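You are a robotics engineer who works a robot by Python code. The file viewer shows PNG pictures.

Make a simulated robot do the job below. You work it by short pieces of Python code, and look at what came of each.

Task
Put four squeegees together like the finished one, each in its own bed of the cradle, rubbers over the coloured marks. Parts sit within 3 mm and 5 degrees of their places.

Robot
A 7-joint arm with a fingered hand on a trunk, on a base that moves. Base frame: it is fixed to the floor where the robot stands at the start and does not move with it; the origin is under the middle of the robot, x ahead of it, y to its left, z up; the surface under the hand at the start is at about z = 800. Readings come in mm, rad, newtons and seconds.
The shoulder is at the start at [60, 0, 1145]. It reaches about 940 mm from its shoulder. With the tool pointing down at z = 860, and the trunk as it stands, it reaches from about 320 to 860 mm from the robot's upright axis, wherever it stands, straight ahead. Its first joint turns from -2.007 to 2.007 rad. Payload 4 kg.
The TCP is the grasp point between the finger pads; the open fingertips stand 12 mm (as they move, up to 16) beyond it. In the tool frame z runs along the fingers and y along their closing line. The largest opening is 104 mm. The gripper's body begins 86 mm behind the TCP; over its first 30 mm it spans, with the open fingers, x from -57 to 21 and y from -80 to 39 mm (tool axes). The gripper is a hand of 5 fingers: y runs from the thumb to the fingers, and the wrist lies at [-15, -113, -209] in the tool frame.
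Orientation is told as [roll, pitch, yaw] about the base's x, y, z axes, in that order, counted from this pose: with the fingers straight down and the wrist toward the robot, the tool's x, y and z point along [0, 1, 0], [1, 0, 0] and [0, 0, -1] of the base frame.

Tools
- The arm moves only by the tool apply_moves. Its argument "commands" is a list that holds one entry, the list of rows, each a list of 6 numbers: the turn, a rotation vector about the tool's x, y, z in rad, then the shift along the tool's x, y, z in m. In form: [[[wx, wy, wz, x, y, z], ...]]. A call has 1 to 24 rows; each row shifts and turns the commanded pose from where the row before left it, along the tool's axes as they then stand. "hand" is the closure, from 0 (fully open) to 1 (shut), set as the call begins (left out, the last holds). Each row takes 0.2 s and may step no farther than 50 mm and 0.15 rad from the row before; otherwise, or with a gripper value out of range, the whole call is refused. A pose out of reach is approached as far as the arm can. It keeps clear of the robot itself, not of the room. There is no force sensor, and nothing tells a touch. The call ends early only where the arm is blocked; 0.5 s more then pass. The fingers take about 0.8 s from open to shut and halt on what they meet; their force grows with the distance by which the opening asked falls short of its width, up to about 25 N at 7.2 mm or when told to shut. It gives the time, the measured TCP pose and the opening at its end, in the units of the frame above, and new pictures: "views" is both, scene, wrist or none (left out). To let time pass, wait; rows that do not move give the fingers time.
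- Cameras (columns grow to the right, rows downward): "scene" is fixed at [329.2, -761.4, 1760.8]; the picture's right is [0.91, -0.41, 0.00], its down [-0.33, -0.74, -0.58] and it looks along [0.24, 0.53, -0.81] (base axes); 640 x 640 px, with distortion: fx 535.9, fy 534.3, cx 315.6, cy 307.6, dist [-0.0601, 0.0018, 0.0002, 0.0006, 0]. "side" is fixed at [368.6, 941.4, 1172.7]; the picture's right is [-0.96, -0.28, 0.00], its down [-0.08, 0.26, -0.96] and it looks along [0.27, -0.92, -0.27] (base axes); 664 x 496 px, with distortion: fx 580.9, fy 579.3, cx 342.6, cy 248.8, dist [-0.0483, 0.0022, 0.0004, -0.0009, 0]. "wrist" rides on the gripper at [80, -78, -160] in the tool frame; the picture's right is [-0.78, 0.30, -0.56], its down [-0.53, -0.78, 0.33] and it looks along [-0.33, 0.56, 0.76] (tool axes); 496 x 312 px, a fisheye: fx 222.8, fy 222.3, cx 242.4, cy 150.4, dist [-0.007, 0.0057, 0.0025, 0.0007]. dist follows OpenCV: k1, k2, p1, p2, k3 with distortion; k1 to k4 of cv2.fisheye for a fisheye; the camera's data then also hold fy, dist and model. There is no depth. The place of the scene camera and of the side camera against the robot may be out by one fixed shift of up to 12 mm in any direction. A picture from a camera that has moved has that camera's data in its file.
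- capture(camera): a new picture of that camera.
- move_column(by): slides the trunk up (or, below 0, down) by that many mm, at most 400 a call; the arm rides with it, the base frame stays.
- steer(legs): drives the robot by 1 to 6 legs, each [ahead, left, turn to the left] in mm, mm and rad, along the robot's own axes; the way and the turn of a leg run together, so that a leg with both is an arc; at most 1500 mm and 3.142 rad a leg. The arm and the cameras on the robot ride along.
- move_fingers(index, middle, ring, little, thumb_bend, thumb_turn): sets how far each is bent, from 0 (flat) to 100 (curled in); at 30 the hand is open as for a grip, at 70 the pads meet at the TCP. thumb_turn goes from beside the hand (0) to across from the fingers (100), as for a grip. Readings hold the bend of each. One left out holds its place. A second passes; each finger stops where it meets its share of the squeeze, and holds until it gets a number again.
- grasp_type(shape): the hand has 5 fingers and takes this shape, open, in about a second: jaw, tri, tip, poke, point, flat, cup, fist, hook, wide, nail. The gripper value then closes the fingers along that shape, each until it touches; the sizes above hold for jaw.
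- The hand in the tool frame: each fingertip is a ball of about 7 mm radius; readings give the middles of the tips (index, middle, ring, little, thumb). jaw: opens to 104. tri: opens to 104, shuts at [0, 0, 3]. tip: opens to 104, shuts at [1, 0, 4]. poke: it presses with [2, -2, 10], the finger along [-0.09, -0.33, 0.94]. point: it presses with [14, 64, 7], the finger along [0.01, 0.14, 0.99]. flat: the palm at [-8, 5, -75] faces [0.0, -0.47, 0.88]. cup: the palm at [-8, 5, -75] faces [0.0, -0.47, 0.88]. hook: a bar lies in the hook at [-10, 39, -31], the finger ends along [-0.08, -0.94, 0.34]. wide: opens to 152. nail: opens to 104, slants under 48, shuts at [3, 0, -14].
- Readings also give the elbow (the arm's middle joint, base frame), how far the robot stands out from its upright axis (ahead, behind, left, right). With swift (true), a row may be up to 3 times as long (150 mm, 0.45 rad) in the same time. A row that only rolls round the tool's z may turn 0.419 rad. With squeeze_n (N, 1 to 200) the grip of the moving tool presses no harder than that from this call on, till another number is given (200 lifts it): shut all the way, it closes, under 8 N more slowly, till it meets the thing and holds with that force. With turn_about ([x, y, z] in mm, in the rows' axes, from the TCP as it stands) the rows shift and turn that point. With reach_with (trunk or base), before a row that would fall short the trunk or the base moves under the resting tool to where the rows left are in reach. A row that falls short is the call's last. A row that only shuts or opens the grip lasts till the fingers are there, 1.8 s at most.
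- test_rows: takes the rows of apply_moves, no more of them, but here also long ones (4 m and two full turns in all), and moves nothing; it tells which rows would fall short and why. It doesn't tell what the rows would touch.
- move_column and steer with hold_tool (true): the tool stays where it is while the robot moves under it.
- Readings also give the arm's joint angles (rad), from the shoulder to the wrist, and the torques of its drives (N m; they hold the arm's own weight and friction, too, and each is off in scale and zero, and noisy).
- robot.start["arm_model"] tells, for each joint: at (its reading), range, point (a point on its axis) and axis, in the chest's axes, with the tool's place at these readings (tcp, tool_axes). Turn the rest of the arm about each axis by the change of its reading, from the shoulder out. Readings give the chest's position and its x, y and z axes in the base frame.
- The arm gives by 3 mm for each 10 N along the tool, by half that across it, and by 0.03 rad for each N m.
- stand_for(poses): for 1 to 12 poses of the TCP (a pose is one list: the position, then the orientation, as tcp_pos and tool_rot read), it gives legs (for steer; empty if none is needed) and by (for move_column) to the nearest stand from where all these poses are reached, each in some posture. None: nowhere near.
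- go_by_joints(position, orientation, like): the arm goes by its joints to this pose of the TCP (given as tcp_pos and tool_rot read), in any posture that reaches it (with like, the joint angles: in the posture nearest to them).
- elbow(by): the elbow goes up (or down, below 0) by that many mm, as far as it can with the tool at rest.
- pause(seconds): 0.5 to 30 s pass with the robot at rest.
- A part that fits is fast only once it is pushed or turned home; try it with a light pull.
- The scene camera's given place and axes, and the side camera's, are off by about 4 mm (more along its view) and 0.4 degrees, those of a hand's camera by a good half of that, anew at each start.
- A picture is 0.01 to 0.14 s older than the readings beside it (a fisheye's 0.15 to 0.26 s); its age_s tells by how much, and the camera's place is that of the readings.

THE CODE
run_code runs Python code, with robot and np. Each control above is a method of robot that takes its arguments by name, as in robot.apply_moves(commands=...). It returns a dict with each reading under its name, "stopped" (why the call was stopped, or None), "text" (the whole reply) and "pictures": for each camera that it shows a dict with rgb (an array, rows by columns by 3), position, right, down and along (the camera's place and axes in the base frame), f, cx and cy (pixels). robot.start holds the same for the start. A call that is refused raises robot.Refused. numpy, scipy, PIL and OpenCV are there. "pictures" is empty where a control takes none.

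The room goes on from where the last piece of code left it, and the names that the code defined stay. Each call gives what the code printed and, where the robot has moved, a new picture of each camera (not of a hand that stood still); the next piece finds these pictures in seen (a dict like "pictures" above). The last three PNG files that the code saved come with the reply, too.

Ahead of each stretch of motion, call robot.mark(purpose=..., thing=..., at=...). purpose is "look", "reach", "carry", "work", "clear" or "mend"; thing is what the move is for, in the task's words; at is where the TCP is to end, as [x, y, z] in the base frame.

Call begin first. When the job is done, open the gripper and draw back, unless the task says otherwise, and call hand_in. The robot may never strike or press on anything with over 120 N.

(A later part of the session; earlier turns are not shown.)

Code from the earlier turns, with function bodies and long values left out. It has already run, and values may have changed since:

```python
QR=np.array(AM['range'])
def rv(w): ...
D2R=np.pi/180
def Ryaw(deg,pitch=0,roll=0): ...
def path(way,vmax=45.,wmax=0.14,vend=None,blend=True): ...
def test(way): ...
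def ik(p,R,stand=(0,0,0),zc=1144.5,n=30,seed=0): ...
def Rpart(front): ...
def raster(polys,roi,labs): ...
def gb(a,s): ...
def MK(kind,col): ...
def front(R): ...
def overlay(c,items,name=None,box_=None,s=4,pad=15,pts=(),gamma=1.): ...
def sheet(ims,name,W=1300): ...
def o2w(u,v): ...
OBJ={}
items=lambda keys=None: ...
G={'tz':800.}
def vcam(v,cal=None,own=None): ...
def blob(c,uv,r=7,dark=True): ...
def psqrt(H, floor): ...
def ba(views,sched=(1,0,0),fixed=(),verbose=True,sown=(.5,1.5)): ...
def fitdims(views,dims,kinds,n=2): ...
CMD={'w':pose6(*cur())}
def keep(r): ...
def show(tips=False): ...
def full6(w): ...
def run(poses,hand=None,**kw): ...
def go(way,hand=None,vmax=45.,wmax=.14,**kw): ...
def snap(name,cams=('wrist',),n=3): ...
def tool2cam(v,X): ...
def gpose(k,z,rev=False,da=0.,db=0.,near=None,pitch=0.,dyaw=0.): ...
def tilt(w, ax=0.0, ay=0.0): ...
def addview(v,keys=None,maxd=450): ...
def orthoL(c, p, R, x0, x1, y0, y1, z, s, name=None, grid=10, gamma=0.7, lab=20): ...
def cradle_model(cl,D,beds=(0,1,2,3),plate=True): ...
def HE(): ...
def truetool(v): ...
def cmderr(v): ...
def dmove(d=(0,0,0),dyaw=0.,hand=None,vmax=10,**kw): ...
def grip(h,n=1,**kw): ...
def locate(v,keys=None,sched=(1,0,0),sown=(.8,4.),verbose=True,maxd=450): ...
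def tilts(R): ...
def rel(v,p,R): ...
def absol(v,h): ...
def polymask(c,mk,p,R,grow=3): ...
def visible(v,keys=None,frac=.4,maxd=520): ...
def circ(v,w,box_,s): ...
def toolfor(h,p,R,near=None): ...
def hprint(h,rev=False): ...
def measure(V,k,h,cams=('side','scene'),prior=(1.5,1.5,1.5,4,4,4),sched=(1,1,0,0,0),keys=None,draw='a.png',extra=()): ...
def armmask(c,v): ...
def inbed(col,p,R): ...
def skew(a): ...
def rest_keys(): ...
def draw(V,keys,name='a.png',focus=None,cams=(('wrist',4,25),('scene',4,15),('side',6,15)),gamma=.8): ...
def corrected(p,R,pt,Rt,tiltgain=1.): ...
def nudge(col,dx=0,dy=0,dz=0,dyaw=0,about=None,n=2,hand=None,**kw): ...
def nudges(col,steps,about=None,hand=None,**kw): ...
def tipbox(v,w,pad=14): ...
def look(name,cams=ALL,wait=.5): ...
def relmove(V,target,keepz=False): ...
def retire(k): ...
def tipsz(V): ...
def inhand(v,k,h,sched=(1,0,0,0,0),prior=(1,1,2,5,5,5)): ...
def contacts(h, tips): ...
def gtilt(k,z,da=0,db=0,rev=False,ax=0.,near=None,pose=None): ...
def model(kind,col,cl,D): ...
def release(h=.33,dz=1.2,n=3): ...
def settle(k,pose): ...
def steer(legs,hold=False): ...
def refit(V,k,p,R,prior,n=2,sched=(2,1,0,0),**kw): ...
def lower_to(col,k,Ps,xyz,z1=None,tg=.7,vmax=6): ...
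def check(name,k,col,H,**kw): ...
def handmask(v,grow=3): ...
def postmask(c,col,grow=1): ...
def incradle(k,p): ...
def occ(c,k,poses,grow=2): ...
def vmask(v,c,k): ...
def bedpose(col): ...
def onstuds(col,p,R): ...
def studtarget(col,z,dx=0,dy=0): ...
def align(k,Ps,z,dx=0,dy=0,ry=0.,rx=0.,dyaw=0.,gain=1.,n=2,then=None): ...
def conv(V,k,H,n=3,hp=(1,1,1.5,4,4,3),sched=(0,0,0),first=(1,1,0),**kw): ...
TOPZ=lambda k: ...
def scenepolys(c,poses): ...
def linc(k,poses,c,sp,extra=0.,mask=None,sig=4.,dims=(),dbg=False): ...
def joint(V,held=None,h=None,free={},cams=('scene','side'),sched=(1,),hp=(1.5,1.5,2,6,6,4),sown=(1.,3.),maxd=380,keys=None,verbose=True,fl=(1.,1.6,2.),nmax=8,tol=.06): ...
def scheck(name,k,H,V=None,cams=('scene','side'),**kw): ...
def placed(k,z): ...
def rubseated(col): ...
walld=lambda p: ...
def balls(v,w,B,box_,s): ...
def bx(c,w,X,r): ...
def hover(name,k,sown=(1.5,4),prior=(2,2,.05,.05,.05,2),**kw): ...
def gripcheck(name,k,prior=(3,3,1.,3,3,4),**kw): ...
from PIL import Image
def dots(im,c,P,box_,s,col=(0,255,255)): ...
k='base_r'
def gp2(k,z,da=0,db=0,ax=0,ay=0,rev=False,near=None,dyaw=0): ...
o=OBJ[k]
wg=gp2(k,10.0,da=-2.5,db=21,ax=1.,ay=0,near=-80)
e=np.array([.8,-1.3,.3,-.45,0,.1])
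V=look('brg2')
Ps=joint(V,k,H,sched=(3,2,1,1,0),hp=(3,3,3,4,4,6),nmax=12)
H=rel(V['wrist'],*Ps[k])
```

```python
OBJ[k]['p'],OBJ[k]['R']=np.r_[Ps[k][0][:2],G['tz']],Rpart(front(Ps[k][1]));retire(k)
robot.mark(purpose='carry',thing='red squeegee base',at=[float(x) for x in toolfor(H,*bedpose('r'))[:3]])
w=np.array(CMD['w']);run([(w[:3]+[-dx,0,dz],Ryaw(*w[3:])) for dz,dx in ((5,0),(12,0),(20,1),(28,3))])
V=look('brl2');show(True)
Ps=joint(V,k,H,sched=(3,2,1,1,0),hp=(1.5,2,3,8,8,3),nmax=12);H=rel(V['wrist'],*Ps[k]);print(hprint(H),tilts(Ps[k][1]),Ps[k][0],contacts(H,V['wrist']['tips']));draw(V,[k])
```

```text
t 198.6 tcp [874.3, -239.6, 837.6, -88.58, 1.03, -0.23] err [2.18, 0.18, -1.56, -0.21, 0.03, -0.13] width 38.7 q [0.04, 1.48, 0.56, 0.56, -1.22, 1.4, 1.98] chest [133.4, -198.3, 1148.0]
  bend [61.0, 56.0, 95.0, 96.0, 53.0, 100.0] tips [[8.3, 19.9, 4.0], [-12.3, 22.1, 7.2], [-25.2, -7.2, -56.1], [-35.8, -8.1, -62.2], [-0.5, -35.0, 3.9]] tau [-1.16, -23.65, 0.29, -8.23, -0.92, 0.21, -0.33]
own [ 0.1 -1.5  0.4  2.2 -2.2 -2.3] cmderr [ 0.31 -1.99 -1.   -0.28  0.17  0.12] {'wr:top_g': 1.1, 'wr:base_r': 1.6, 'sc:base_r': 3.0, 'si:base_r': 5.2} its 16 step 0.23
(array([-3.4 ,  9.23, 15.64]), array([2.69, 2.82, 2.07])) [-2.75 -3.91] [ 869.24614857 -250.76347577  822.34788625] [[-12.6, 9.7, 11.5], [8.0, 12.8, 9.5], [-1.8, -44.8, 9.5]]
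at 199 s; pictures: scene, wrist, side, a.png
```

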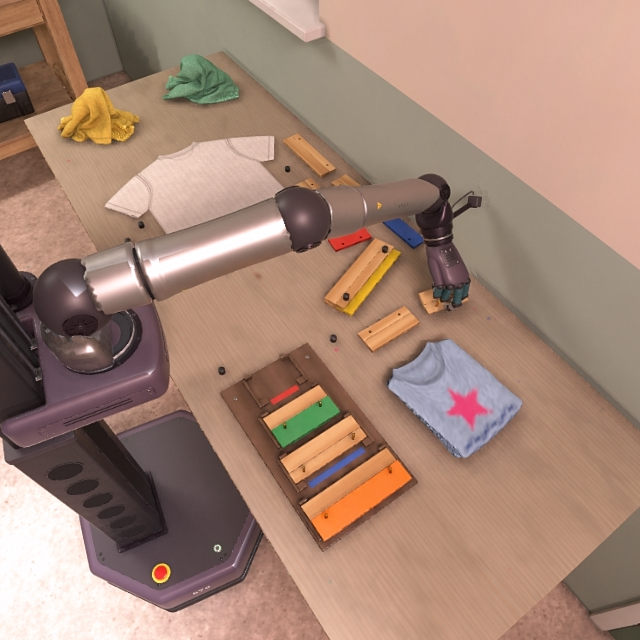

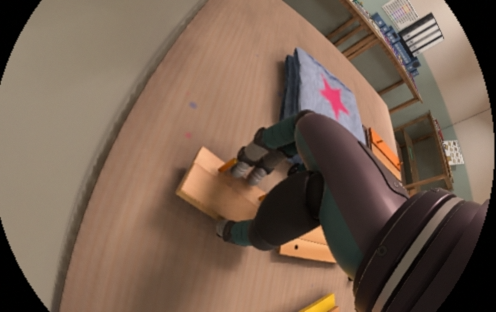

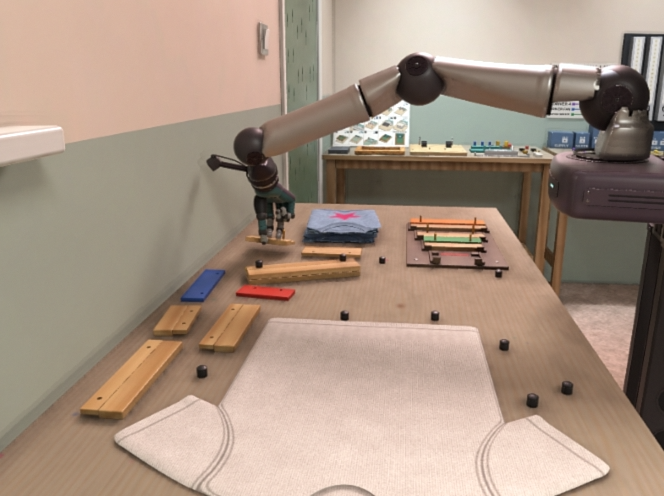

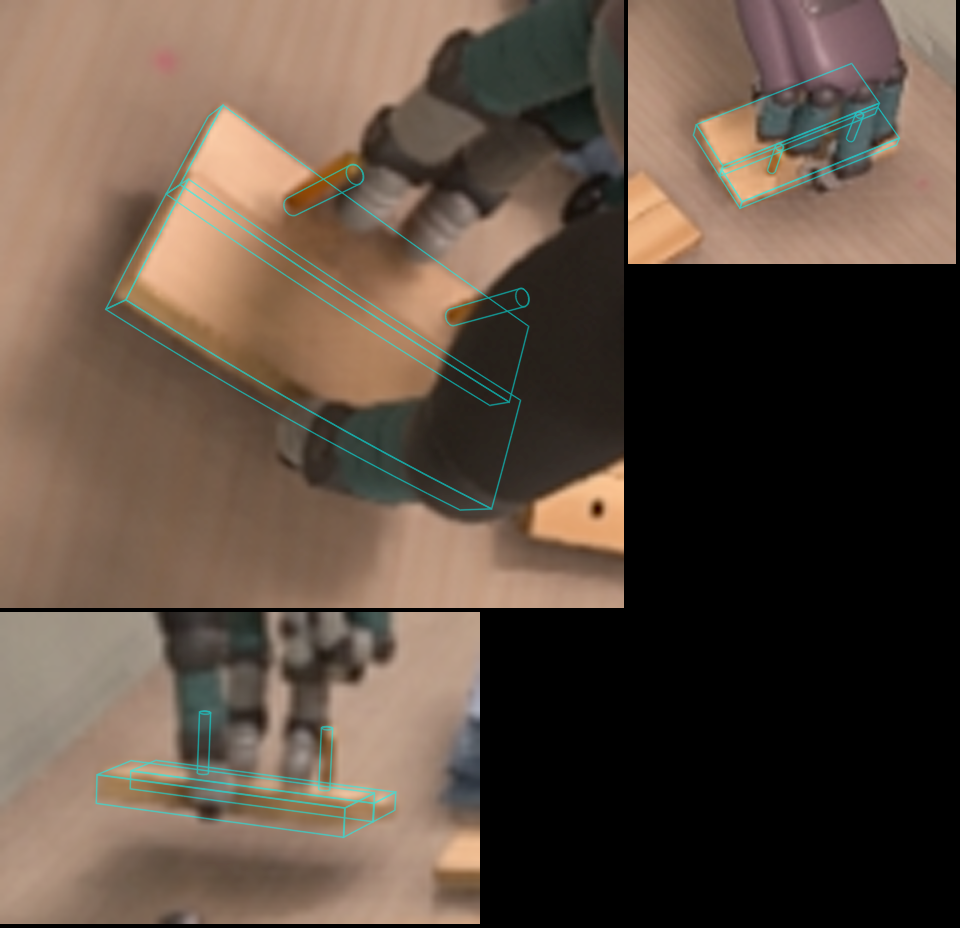

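```python
def fith(V,k,H,tries,rev=False,**kw):
    best=None
    for d,r in tries:
        V['wrist']['own']=np.zeros(6)
        h=(H[0]+np.array(d,float),rv(np.array(r,float)*D2R)@H[1])
        Ps=joint(V,k,h,**{'sched':(2,1,1,0),'hp':(3,3,3,8,8,4),'nmax':10,**kw});h=rel(V['wrist'],*Ps[k]);print(hprint(h,rev),contacts(h,V['wrist']['tips']))
    return Ps,h
Ps,H=fith(V,k,H,[((0,.5,1),(7,0,0))]);print(tilts(Ps[k][1]),Ps[k][0]);draw(V,[k])
v=V['wrist'];Image.fromarray(overlay(vcam(v),[],box_=np.array([195,145,285,245]),s=9,gamma=.7)).save('b.png')
```

```text
own [ 0.4 -0.9  0.5 -1.5 -0.5 -1.9] cmderr [ 0.69 -1.38 -0.93 -0.25 -0.04  0.01] {'wr:top_g': 2.2, 'wr:base_r': 1.1, 'sc:base_r': 3.5, 'si:base_r': 1.2} its 5 step 0.06
(array([-4.46, 10.14, 18.28]), array([9.69, 1.75, 3.96])) [[-13.8, 6.3, 15.2], [6.7, 10.4, 13.2], [-1.1, -47.1, 6.5]]
[ -1.25 -10.63] [ 868.54860295 -251.10296278  819.80021048]
at 199 s; pictures: a.png, b.png
```

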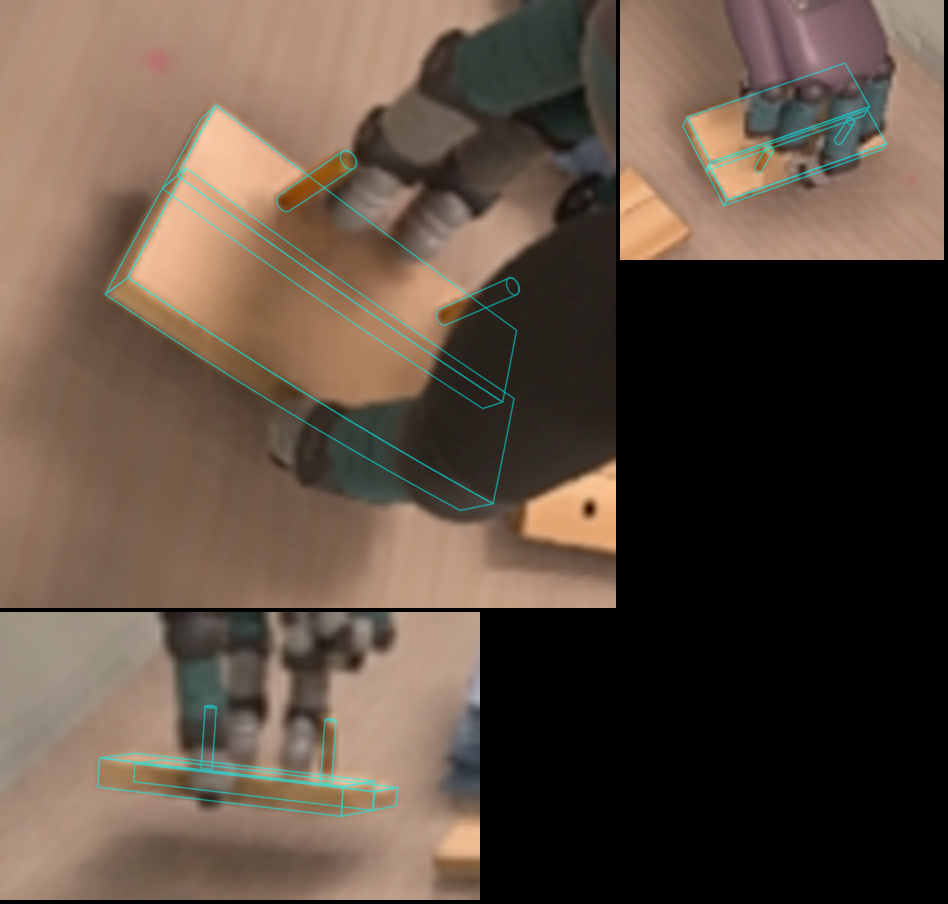

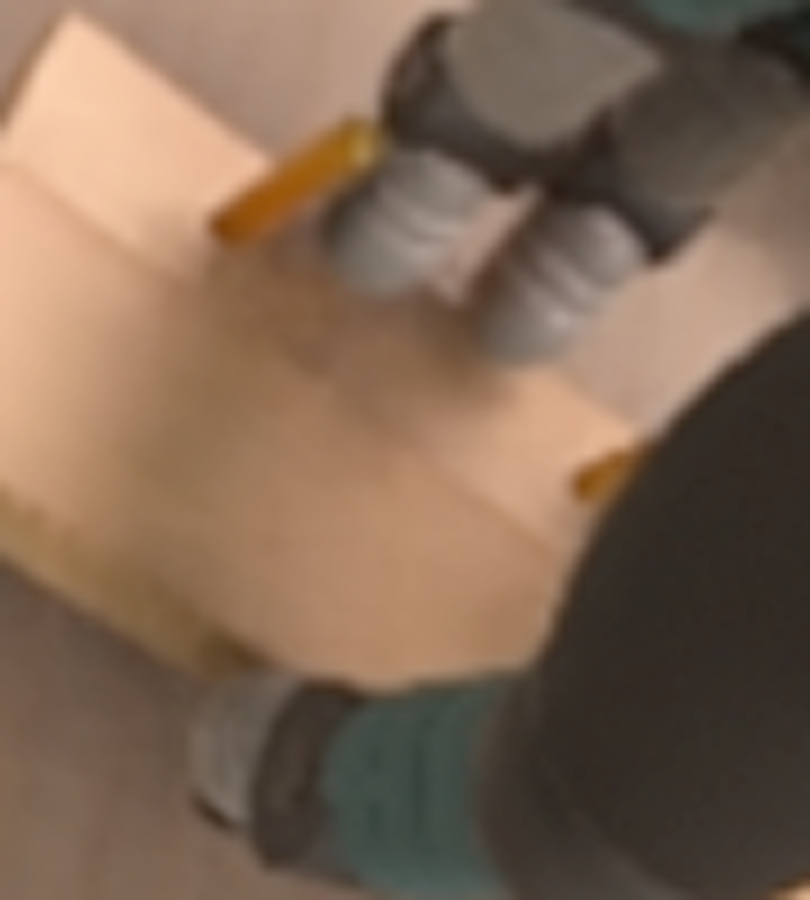

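```python
p,R=Ps[k];pt=np.r_[p[:2],G['tz']+1.5];Rt=Rpart(front(R))@rv([-2*D2R,0,0])
w=corrected(p,R,pt,Rt);print(w.round(1))
robot.mark(purpose='mend',thing='red squeegee base',at=[float(x) for x in w[:3]])
go([w],vmax=8,wmax=.06)
w1=np.array([w[0],w[1]+9,832,front(R)+.3,0,0])
run([(w[:3]+[0,0,.5],Ryaw(*w[3:]))]*2+path([list(w+[0,0,.5,0,0,0]),list(w+[0,0,8,0,0,0]),list(w1)],vmax=10,wmax=.06),hand=1-85/104)
keep(robot.grasp_type(shape='nail'))
V=look('brd2');show(True)
o=OBJ[k];o.update(held=False,dz=0);o['p']=np.r_[p[:2],G['tz']];o['R']=Rpart(front(R))
def refind(V,k,sig=5):
    V['wrist']['own']=np.zeros(6)
    Ps=joint(V,free={k:[sig,sig,.05,.05,.05,6]},sched=(4,3,2,1,0),cams=(),keys=[k],sown=(.3,1),nmax=12,verbose=False);settle(k,Ps[k])
    Ps=joint(V,free={k:[2,2,.05,.05,.05,2]},sched=(1,0),sown=(1.,3),nmax=12);print(Ps[k][0].round(1),round(front(Ps[k][1]),2),tipsz(V),contacts(rel(V['wrist'],*Ps[k]),V['wrist']['tips']));settle(k,Ps[k]);draw(V,[k]);return Ps
Ps=refind(V,k)
```

```text
[ 872.6 -237.   820.3  -88.1   -7.6   -2. ]
t 204.8 tcp [875.4, -227.9, 830.0, -92.7, -0.06, 0.06] err [2.79, 0.1, -2.0, -0.51, -0.06, 0.06] width 95.0 q [-0.02, 1.55, 0.54, 0.4, -1.19, 1.47, 1.99] chest [133.4, -198.1, 1148.0]
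  bend [32.0, 93.0, 95.0, 96.0, 34.0, 98.0] tips [[0.1, 55.7, 2.7], [-9.3, -4.0, -47.1], [-25.2, -7.2, -56.1], [-35.8, -8.1, -62.2], [-0.1, -58.8, 0.4]] tau [-0.98, -23.92, -0.44, -8.09, -0.88, 0.18, -0.32]
own [ 0.1  1.1  2.   0.8 -1.7  1.6] cmderr [ 2.12 -0.55  0.88 -0.35  0.04  0.1 ] {'wr:base_r': 1.7, 'sc:base_r': 2.7, 'si:base_r': 2.3} its 13 step 0.11
[ 868.7 -251.5  801.5] -92.78 [28.7 78.5 31.1] [[-5.3, 32.5, 28.7], [4.5, -27.1, 78.5], [-4.6, -82.0, 31.1]]
at 206 s; pictures: scene, wrist, side, a.png
```

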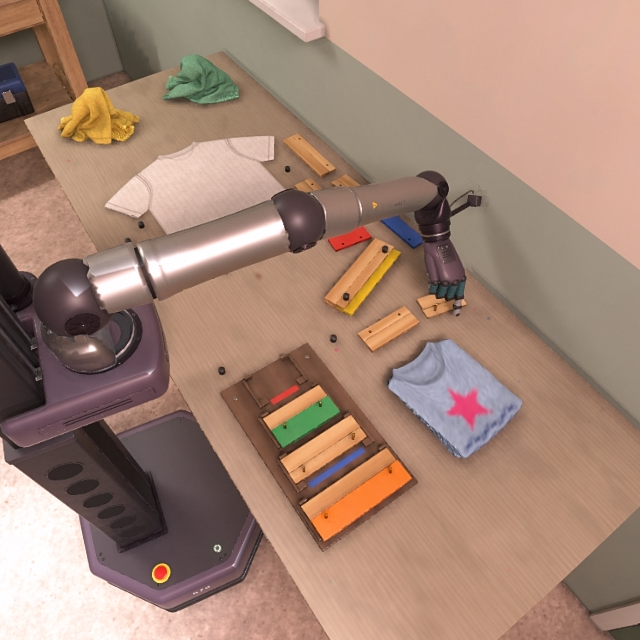

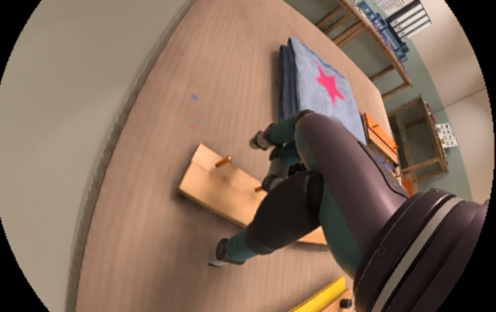

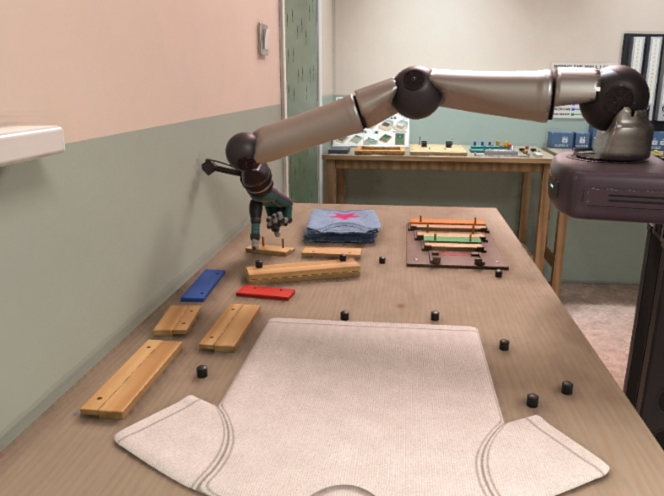

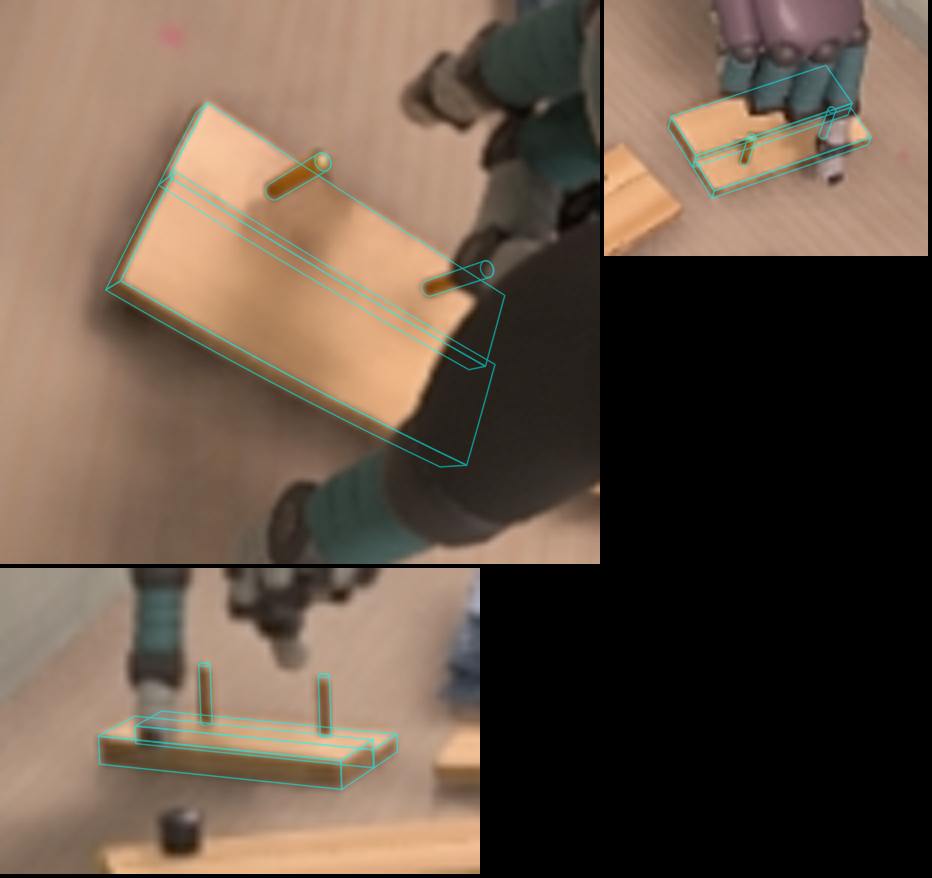

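```python
wg=gp2(k,-2,da=-1.5,db=0,rev=True,near=80);print(wg.round(1))
Hn=(np.array([1.5,-14.9,-7.]),np.diag([1,-1,-1.]))
wb=toolfor(Hn,*bedpose('r'),near=100);print(wb.round(1))
w0=np.array(CMD['w'])
way=[[872,-232,838,-3,0,0],list(wg+[0,0,30,0,0,0]),list(wg),list(wg+[0,0,50,0,0,0]),list(wb+[0,0,50,0,0,0]),list(wb)]
print(test(way))
for w in (wg,wb):
    for s in ik(w[:3],Ryaw(*w[3:]),stand=(131,-199,0),zc=1149)[:3]:print(round(s[0],2),s[1].round(2))
print(QR)
```

```text
[ 870.9 -236.7  799.5   87.2    0.     0. ]
[ 458.4 -264.4  801.3   99.9    0.     0. ]
every row is in reach
fingertips at the last pose, as now bent (base frame): [[447.0, -211.0, 799.0], [467.0, -268.0, 849.0], [483.0, -268.0, 858.0], [494.0, -267.0, 864.0], [467.0, -324.0, 801.0]]
0.64 [ 1.01  1.06  0.54  2.01 -0.04  0.63 -2.3 ]
0.64 [ 1.19  1.19  0.76  2.01 -0.44  0.68 -1.97]
0.64 [ 1.28  1.28  0.86  2.01 -0.64  0.74 -1.81]
[[-1.95477  1.95477]
 [-0.31416  2.70526]
 [-2.56563  2.56563]
 [ 0.03491  2.6529 ]
 [-2.86234  2.86234]
 [-2.00713  2.00713]
 [-3.00197  3.00197]]
at 208 s; pictures: scene, wrist, side
```

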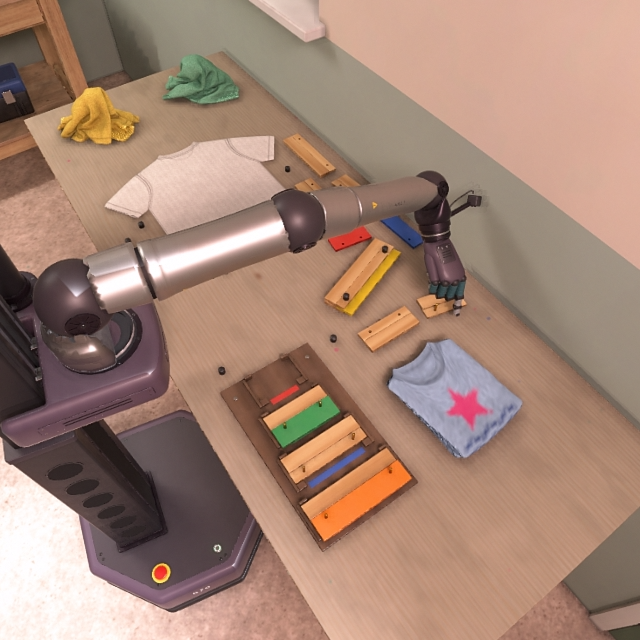

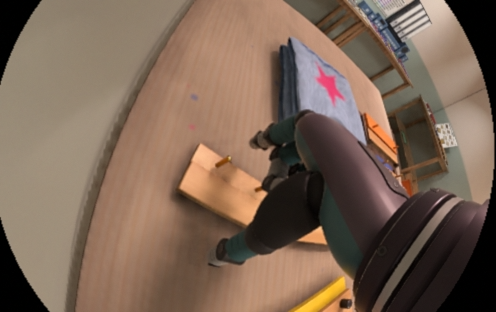

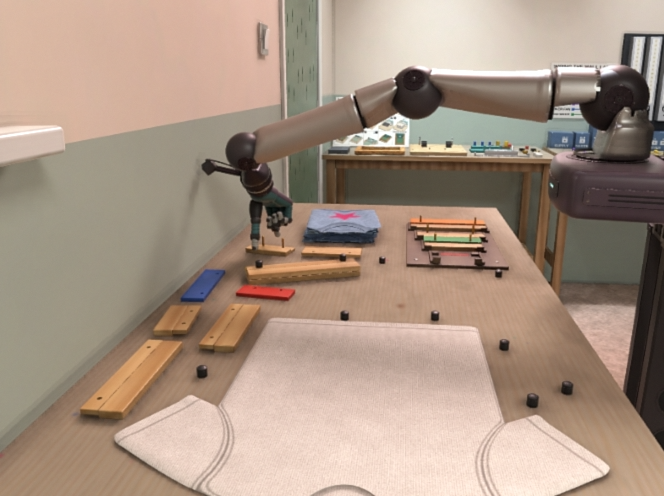

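```python
print(test([[872,-232,838,-3,0,0],list(wg+[0,0,30,0,0,0]),list(wg-[0,0,5,0,0,0])]))
print(robot.stand_for(poses=[[float(x) for x in np.r_[(wg-[0,0,5,0,0,0])[:3],0,0,wg[3]*D2R]],[float(x) for x in np.r_[wb[:3],0,0,wb[3]*D2R]]]))
for zc in (1149,1100,1060):
    s=ik(wg[:3],Ryaw(*wg[3:]),stand=(131,-199,0),zc=zc);print(zc,[(round(a,2),b.round(2).tolist()) for a,b in s[:2]])
```

```text
would fall short: row 8 (row 8: joint 4 at its end (1 is at the shoulder); short by 31.0 mm and 0.105 rad; no clear posture reaches the last pose from here; it does with the base 100.0 mm ahead and 0.0 to the left; it does with the tool turned by [-0.017, -0.524, 0.0] rad about the base axes; with reach_with the robot looks for a place from which the rows are in reach)
fingertips at the last pose, as now bent (base frame): [[872.0, -182.0, 792.0], [878.0, -242.0, 842.0], [894.0, -246.0, 851.0], [905.0, -248.0, 857.0], [867.0, -297.0, 794.0]]
{'stopped': None, 'text': 'legs: [[150.0, -75.0, 0.0]]\nby: 0.0', 'legs': [[150.0, -75.0, 0.0]], 'by': 0.0, 'pictures': {}}
1149 []
1100 []
1060 []
at 210 s; pictures: scene, wrist, side
```

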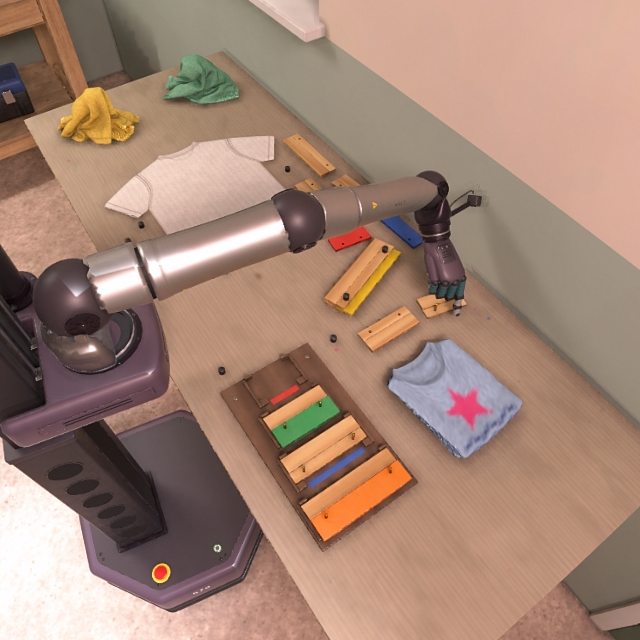

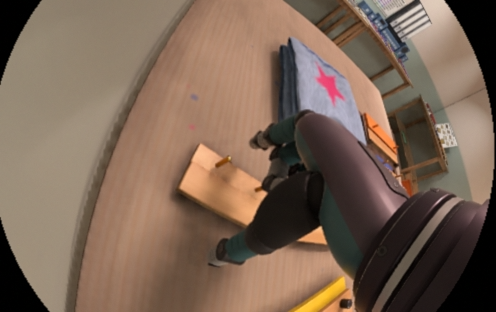

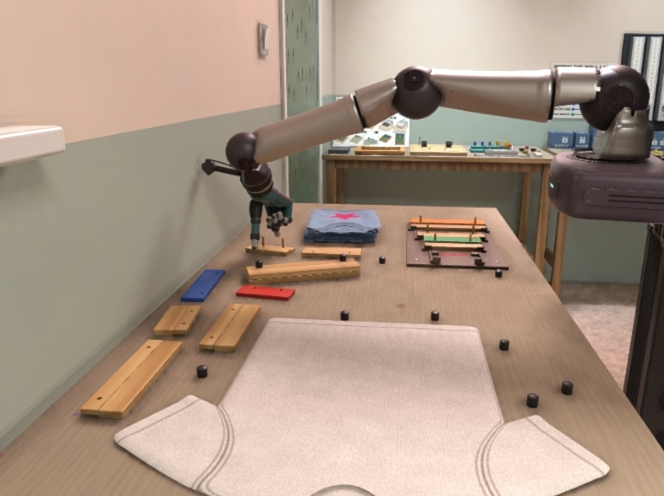

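```python
wg=gp2(k,10.3,da=-2,db=10.7,ax=.7,near=-80);e=np.array([1.7,-.5,.6,-.3,0,.1]);print(wg.round(1))
robot.mark(purpose='mend',thing='red squeegee base',at=[float(x) for x in wg[:3]])
keep(robot.grasp_type(shape='tri'))
go([wg-e+[0,0,9,0,0,0]],vmax=10,hand=1-62/104,squeeze_n=12)
keep(robot.move_fingers(index=57,middle=57,thumb_bend=43))
V=hover('a9',k,sched=(2,1,0),nmax=12)
```

```text
[ 8.709e+02 -2.474e+02  8.118e+02 -9.280e+01  7.000e-01  0.000e+00]
t 214.3 tcp [872.3, -247.8, 819.0, -92.65, 0.52, -0.23] err [3.12, -0.89, -1.16, -0.17, -0.18, -0.13] width 54.1 q [0.02, 1.55, 0.53, 0.44, -1.19, 1.43, 1.99] chest [133.4, -198.2, 1148.0]
  bend [56.0, 56.0, 95.0, 96.0, 43.0, 100.0] tips [[6.5, 25.6, 4.0], [-11.4, 25.2, 3.7], [-25.2, -7.2, -56.1], [-35.9, -7.9, -62.0], [-0.8, -42.7, 3.6]] tau [-1.11, -23.65, -0.23, -8.02, -0.88, 0.2, -0.31]
own [-1.   0.3  1.1 -3.9  2.8  1.4] cmderr [ 0.96 -1.25 -1.29 -0.23 -0.37 -0.25] {'wr:base_r': 2.1, 'sc:base_r': 3.0, 'si:base_r': 1.5} its 14 step 0.24
moved [-1.28 -7.   -0.01] -0.99 tips over table [13.2 13.6 14.1] tips in part [[-9.0, 15.0, 13.2], [8.9, 14.9, 13.6], [-0.5, -53.2, 14.1]]
at 214 s; pictures: scene, wrist, side, a.png
```

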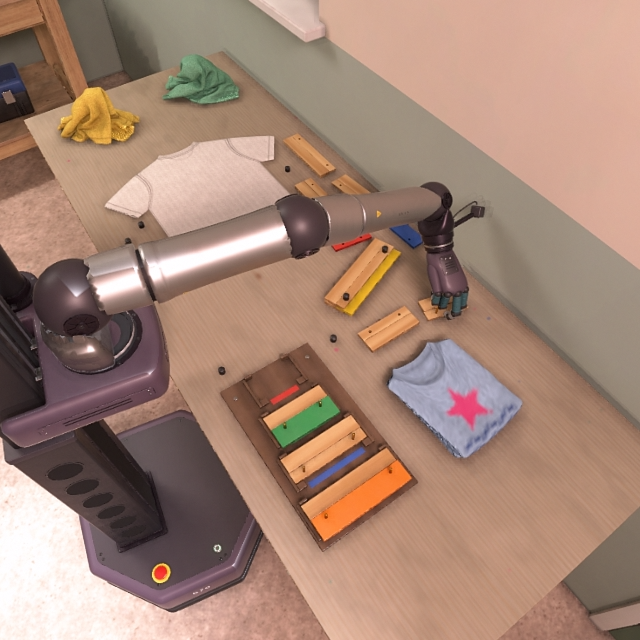

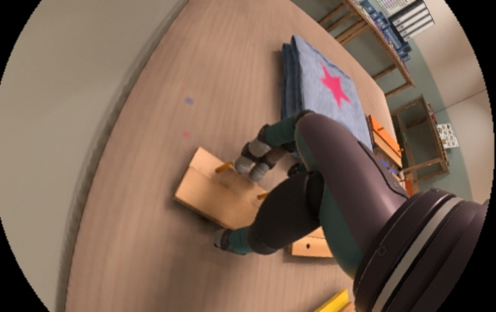

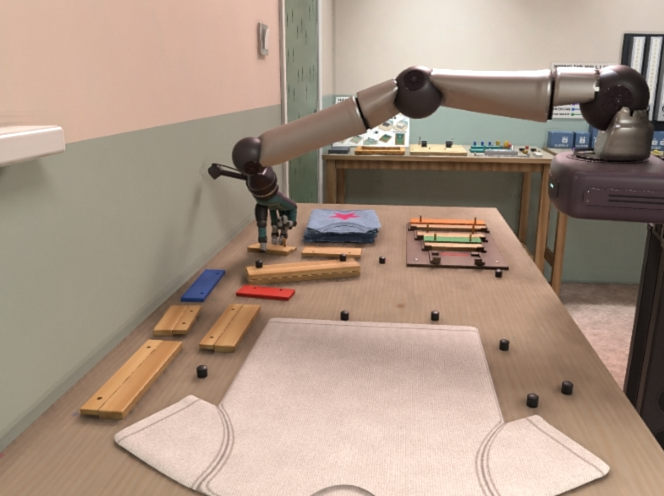

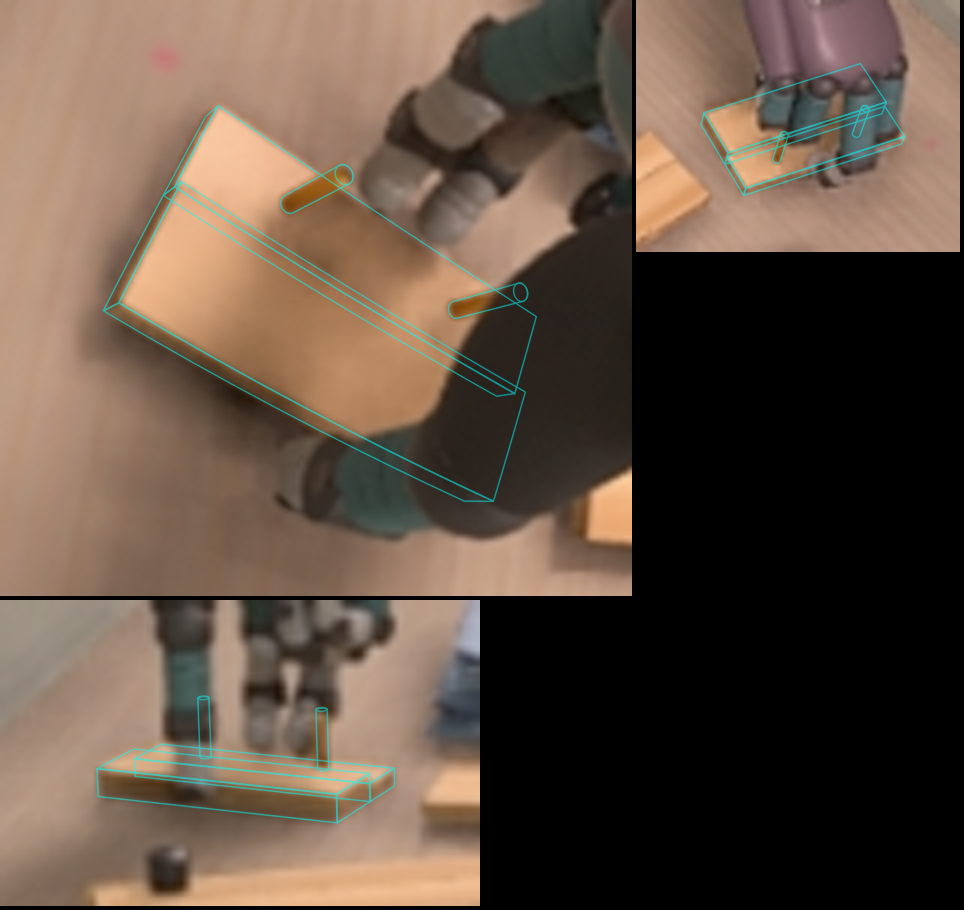

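```python
R=OBJ[k]['R'];w=np.array(CMD['w']);d=R@[-.7,4.2,0]
run([(w[:3]+d*t+[0,0,dz],Ryaw(w[3]-.9*t,w[4],w[5])) for t,dz in ((.7,0),(1,-1.5),(1,-5),(1,-8))])
keep(robot.move_fingers(index=73,middle=73));show(True)
V=look('brg3');show(True)
H=(np.array([-2.,2.,12.]),np.diag([-1,1,-1.]))
Ps,H=fith(V,k,H,[((0,0,0),(0,0,0))],sched=(3,2,1,1,0),nmax=12);print(tilts(Ps[k][1]),Ps[k][0]);draw(V,[k])
```

```text
t 216.6 tcp [871.6, -253.1, 814.3, -93.97, 0.17, -0.17] err [2.0, -1.96, 2.14, -0.59, -0.53, -0.07] width 52.9 q [0.01, 1.58, 0.52, 0.39, -1.18, 1.44, 1.98] chest [132.2, -199.2, 1148.5]
  bend [57.0, 63.0, 95.0, 96.0, 45.0, 100.0] tips [[6.8, 23.6, 4.7], [-11.5, 17.1, 2.6], [-25.2, -7.2, -56.1], [-35.9, -7.9, -62.0], [-1.3, -45.0, 3.6]] tau [-2.11, -20.8, 0.42, -7.01, -0.13, -0.38, -0.44]
t 217.1 tcp [871.8, -252.6, 814.4, -93.97, 0.17, -0.17] err [2.2, -1.46, 2.24, -0.59, -0.53, -0.07] width 52.3 q [0.01, 1.58, 0.52, 0.39, -1.18, 1.44, 1.98] chest [132.3, -199.2, 1148.5]
  bend [57.0, 63.0, 95.0, 96.0, 44.0, 100.0] tips [[6.8, 23.6, 4.7], [-11.5, 17.1, 2.6], [-25.2, -7.2, -56.1], [-35.9, -7.9, -62.0], [-0.2, -43.8, 3.7]] tau [-1.93, -20.9, 0.22, -6.22, -0.12, -0.27, -0.36]
own [ 0.1 -0.3  0.9 -0.2 -2.1  0.5] cmderr [ 1.22 -3.    1.38 -0.47 -0.53  0.03] {'wr:top_g': 1.7, 'wr:base_r': 1.1, 'sc:base_r': 2.3, 'si:base_r': 1.7} its 16 step 0.1
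(array([-3.72,  2.78, 12.81]), array([0.64, 0.64, 3.03])) [[-11.7, 20.1, 8.2], [6.9, 14.6, 10.5], [-1.1, -46.8, 8.6]]
[-0.54 -0.82] [ 866.90656877 -256.62768372  800.7301904 ]
at 217 s; pictures: scene, wrist, side, a.png
```

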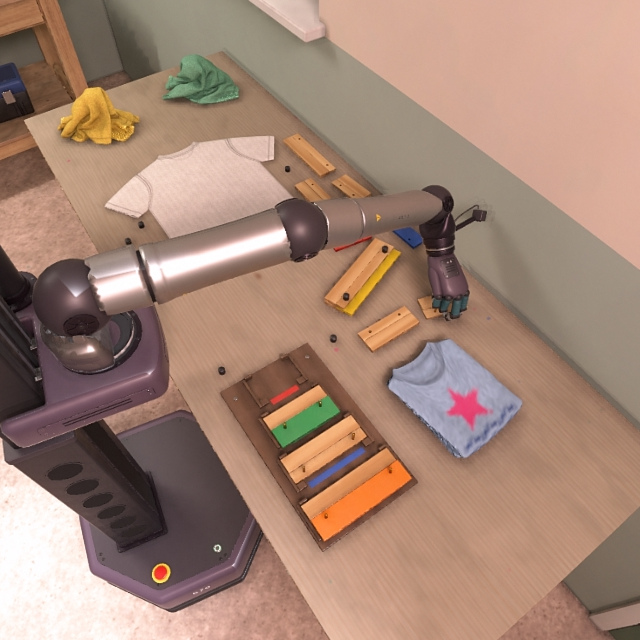

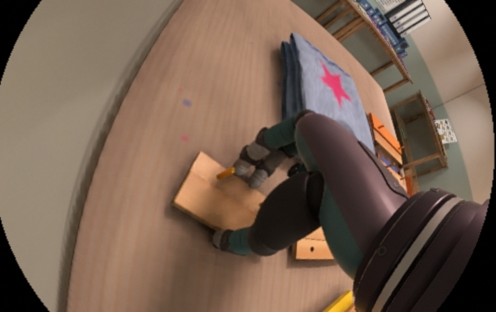

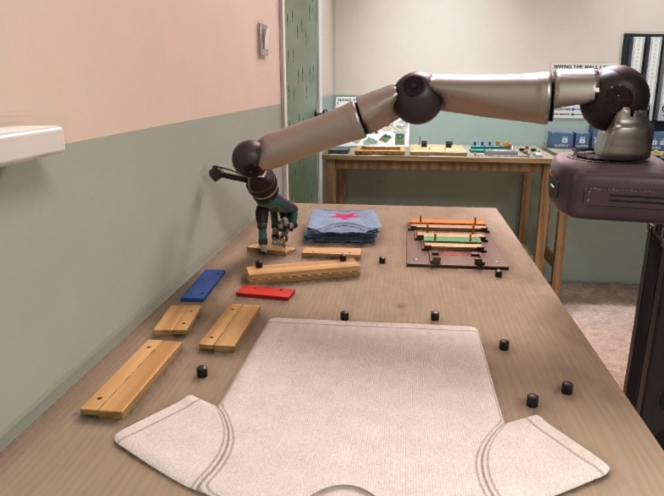

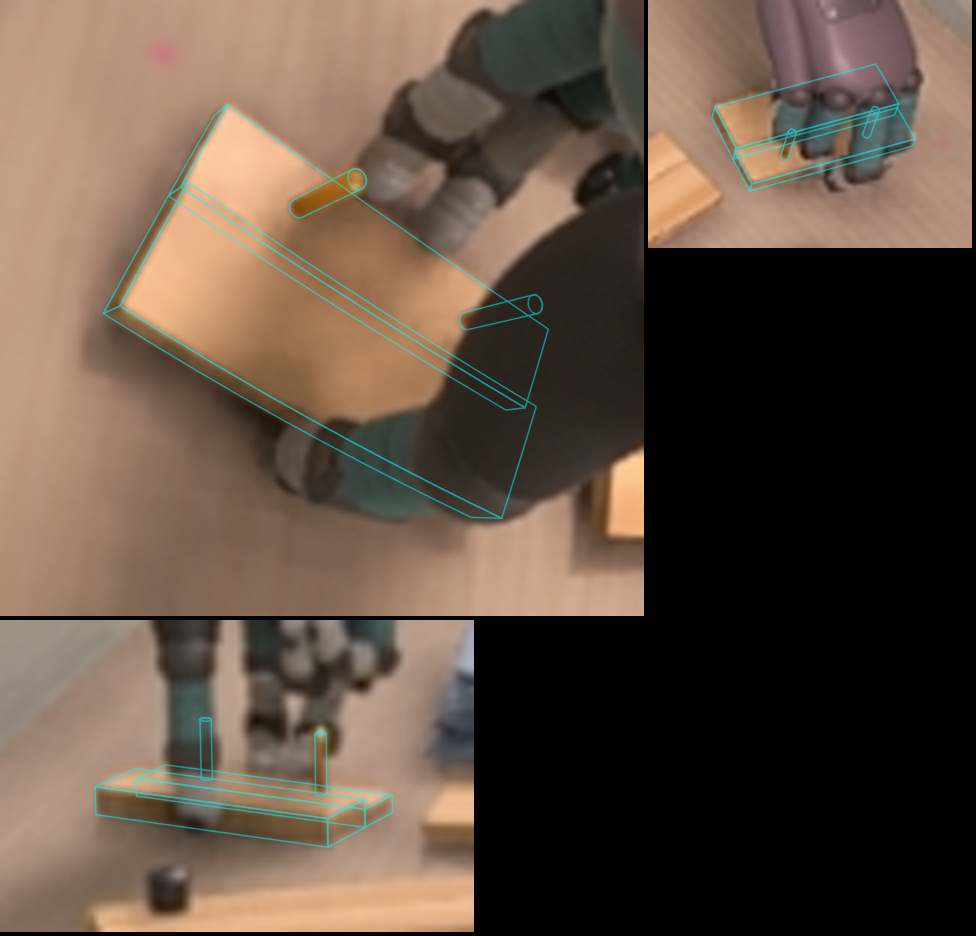

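```python
OBJ[k]['p'],OBJ[k]['R']=np.r_[Ps[k][0][:2],G['tz']],Rpart(front(Ps[k][1]));retire(k)
robot.mark(purpose='carry',thing='red squeegee base',at=[float(x) for x in toolfor(H,*bedpose('r'))[:3]])
w=np.array(CMD['w']);r=run([(w[:3]+[0,0,2.2],Ryaw(*w[3:]))]);show(True)
if r['fingertips'][0][1]>20.5: keep(robot.move_fingers(index=73));show(True)
run([(w[:3]+[-dx,0,dz],Ryaw(*w[3:])) for dz,dx in ((6,0),(12,0),(19,1),(26,3))])
V=look('brl3');show(True)
Ps,H=fith(V,k,H,[((0,-1,2.5),(5,0,-2))],sched=(3,2,1,1,0),nmax=12);print(tilts(Ps[k][1]),Ps[k][0]);draw(V,[k])
```

```text
t 217.9 tcp [871.6, -252.2, 812.3, -93.79, 0.63, -0.11] err [2.0, -1.06, -2.06, -0.42, -0.07, -0.01] width 53.2 q [0.02, 1.57, 0.52, 0.42, -1.18, 1.44, 2.0] chest [132.7, -199.3, 1148.4]
  bend [58.0, 64.0, 95.0, 96.0, 42.0, 100.0] tips [[7.3, 20.7, 4.7], [-11.6, 15.8, 3.1], [-25.2, -7.2, -56.1], [-35.9, -7.9, -62.0], [-2.1, -45.9, 2.7]] tau [-1.07, -22.22, 0.38, -6.77, -0.34, 0.08, -0.33]
t 219.4 tcp [870.7, -252.1, 813.2, -93.79, 0.69, 0.0] err [1.1, -0.96, -1.16, -0.42, -0.01, 0.1] width 50.5 q [0.02, 1.57, 0.53, 0.42, -1.18, 1.44, 2.0] chest [132.5, -199.1, 1148.4]
  bend [59.0, 65.0, 95.0, 96.0, 44.0, 100.0] tips [[7.2, 19.1, 6.5], [-11.9, 15.5, 3.6], [-25.2, -7.2, -56.1], [-35.9, -7.9, -62.0], [-2.2, -46.0, 2.9]] tau [-0.92, -21.15, -0.29, -6.79, -0.42, 0.04, -0.33]
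t 221.2 tcp [868.9, -252.9, 836.9, -93.91, 0.74, 0.06] err [2.3, -1.76, -1.26, -0.53, 0.04, 0.16] width 47.8 q [0.05, 1.5, 0.56, 0.5, -1.21, 1.45, 2.02] chest [133.6, -199.4, 1146.8]
  bend [59.0, 64.0, 95.0, 96.0, 46.0, 100.0] tips [[7.5, 17.4, 5.4], [-12.4, 15.2, 3.2], [-25.2, -7.2, -56.1], [-35.9, -7.9, -62.0], [-2.4, -45.4, 3.0]] tau [-1.08, -23.67, 0.04, -8.17, -0.89, 0.2, -0.32]
own [ 0.4  0.3  1.5 -0.  -1.4 -0.7] cmderr [ 2.   -1.97  0.29 -0.48 -0.03  0.08] {'wr:top_g': 1.4, 'wr:base_r': 1.2, 'sc:base_r': 1.3, 'si:base_r': 3.4} its 16 step 0.46
(array([-6.42,  2.54, 16.27]), array([  5.64, -10.1 ,   2.32])) [[-12.2, 13.1, 14.6], [7.8, 11.6, 13.1], [-0.1, -49.1, 8.8]]
[10.18 -6.06] [ 862.02967898 -255.03102721  822.16312551]
at 221 s; pictures: scene, wrist, side, a.png
```

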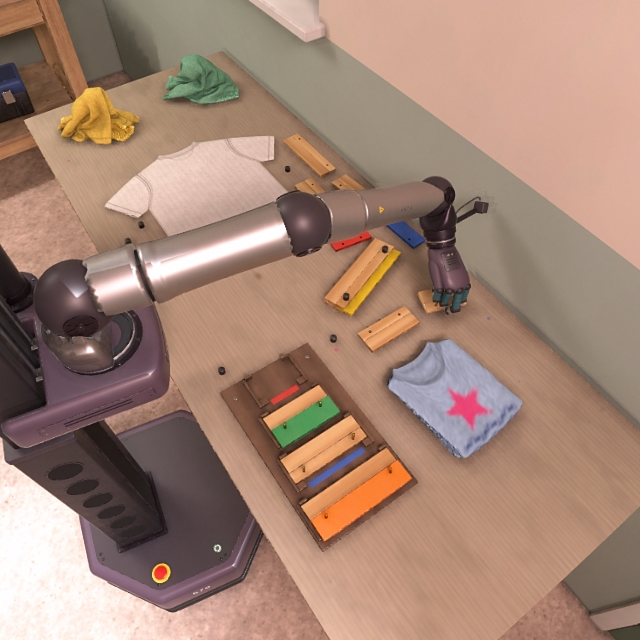

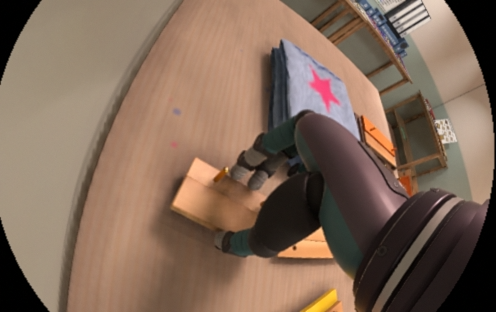

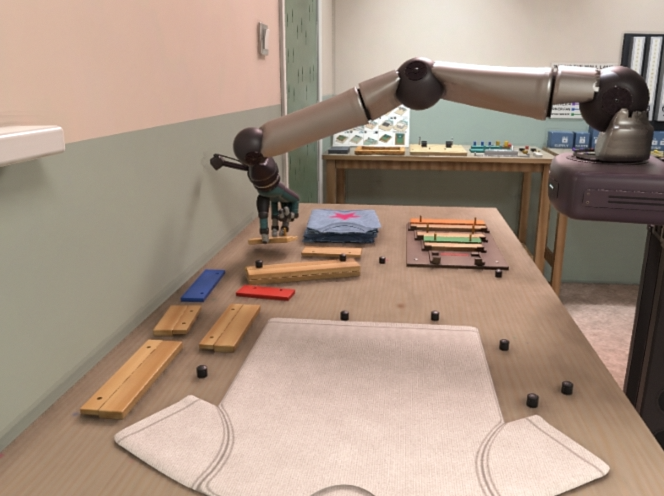

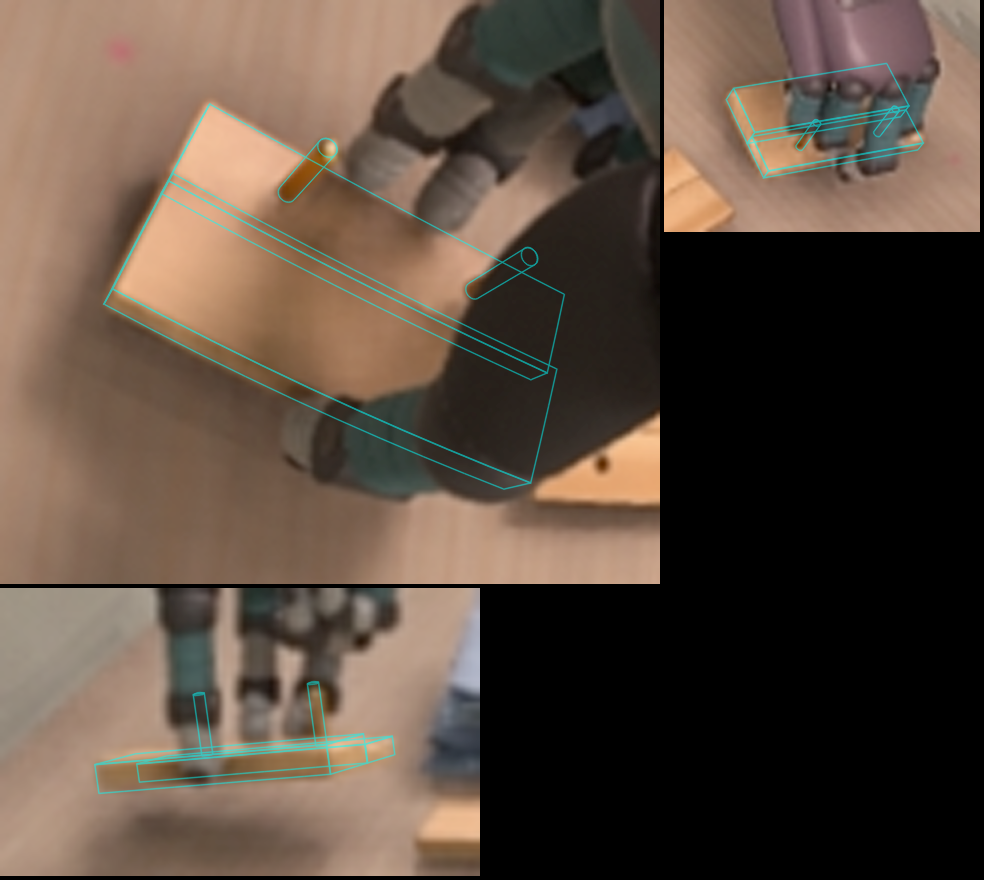

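```python
bp,bR=bedpose('r');print(bp.round(1))
wt=toolfor(H,bp+[0,0,22],bR@rv(np.array([-1.5,-2.5,0])*D2R),near=-80);print(wt.round(1))
wt=wt-np.array([-.5,1.5,-1.3,-.3,0,0]);w0=np.array(CMD['w'])
wa=np.r_[820,-266,849,(w0+(wt-w0)*.3)[3:]];wb_=np.r_[640,-279,850,wt[3:]];wc=np.r_[wt[:2]+[20,2],849,wt[3:]]
way=[list(wa),list(wb_),list(wc),list(wt)]
print(test(way[:-1]+[list(wt-[0,0,22,0,0,0])]))
for s in ik(wt[:3]-[0,0,20],Ryaw(*wt[3:]),stand=(131,-199,0),zc=1149)[:4]:print(round(s[0],2),s[1].round(2))
```

```text
[ 459.5 -279.3  808.3]
[ 462.9 -274.7  847.1  -78.1   -4.2    7.6]
every row is in reach
fingertips at the last pose, as now bent (base frame): [[474.0, -292.0, 823.0], [455.0, -294.0, 823.0], [429.0, -272.0, 878.0], [417.0, -274.0, 882.0], [451.0, -233.0, 820.0]]
0.22 [-1.06  1.22 -0.77  2.43 -0.09 -0.14  2.14]
0.22 [-0.99  1.16 -0.71  2.43  0.47 -0.16  1.53]
0.22 [-0.94  1.12 -0.67  2.43  0.69 -0.19  1.28]
0.22 [-0.82  1.05 -0.56  2.43  1.   -0.29  0.92]
at 221 s; pictures: scene, wrist, side
```

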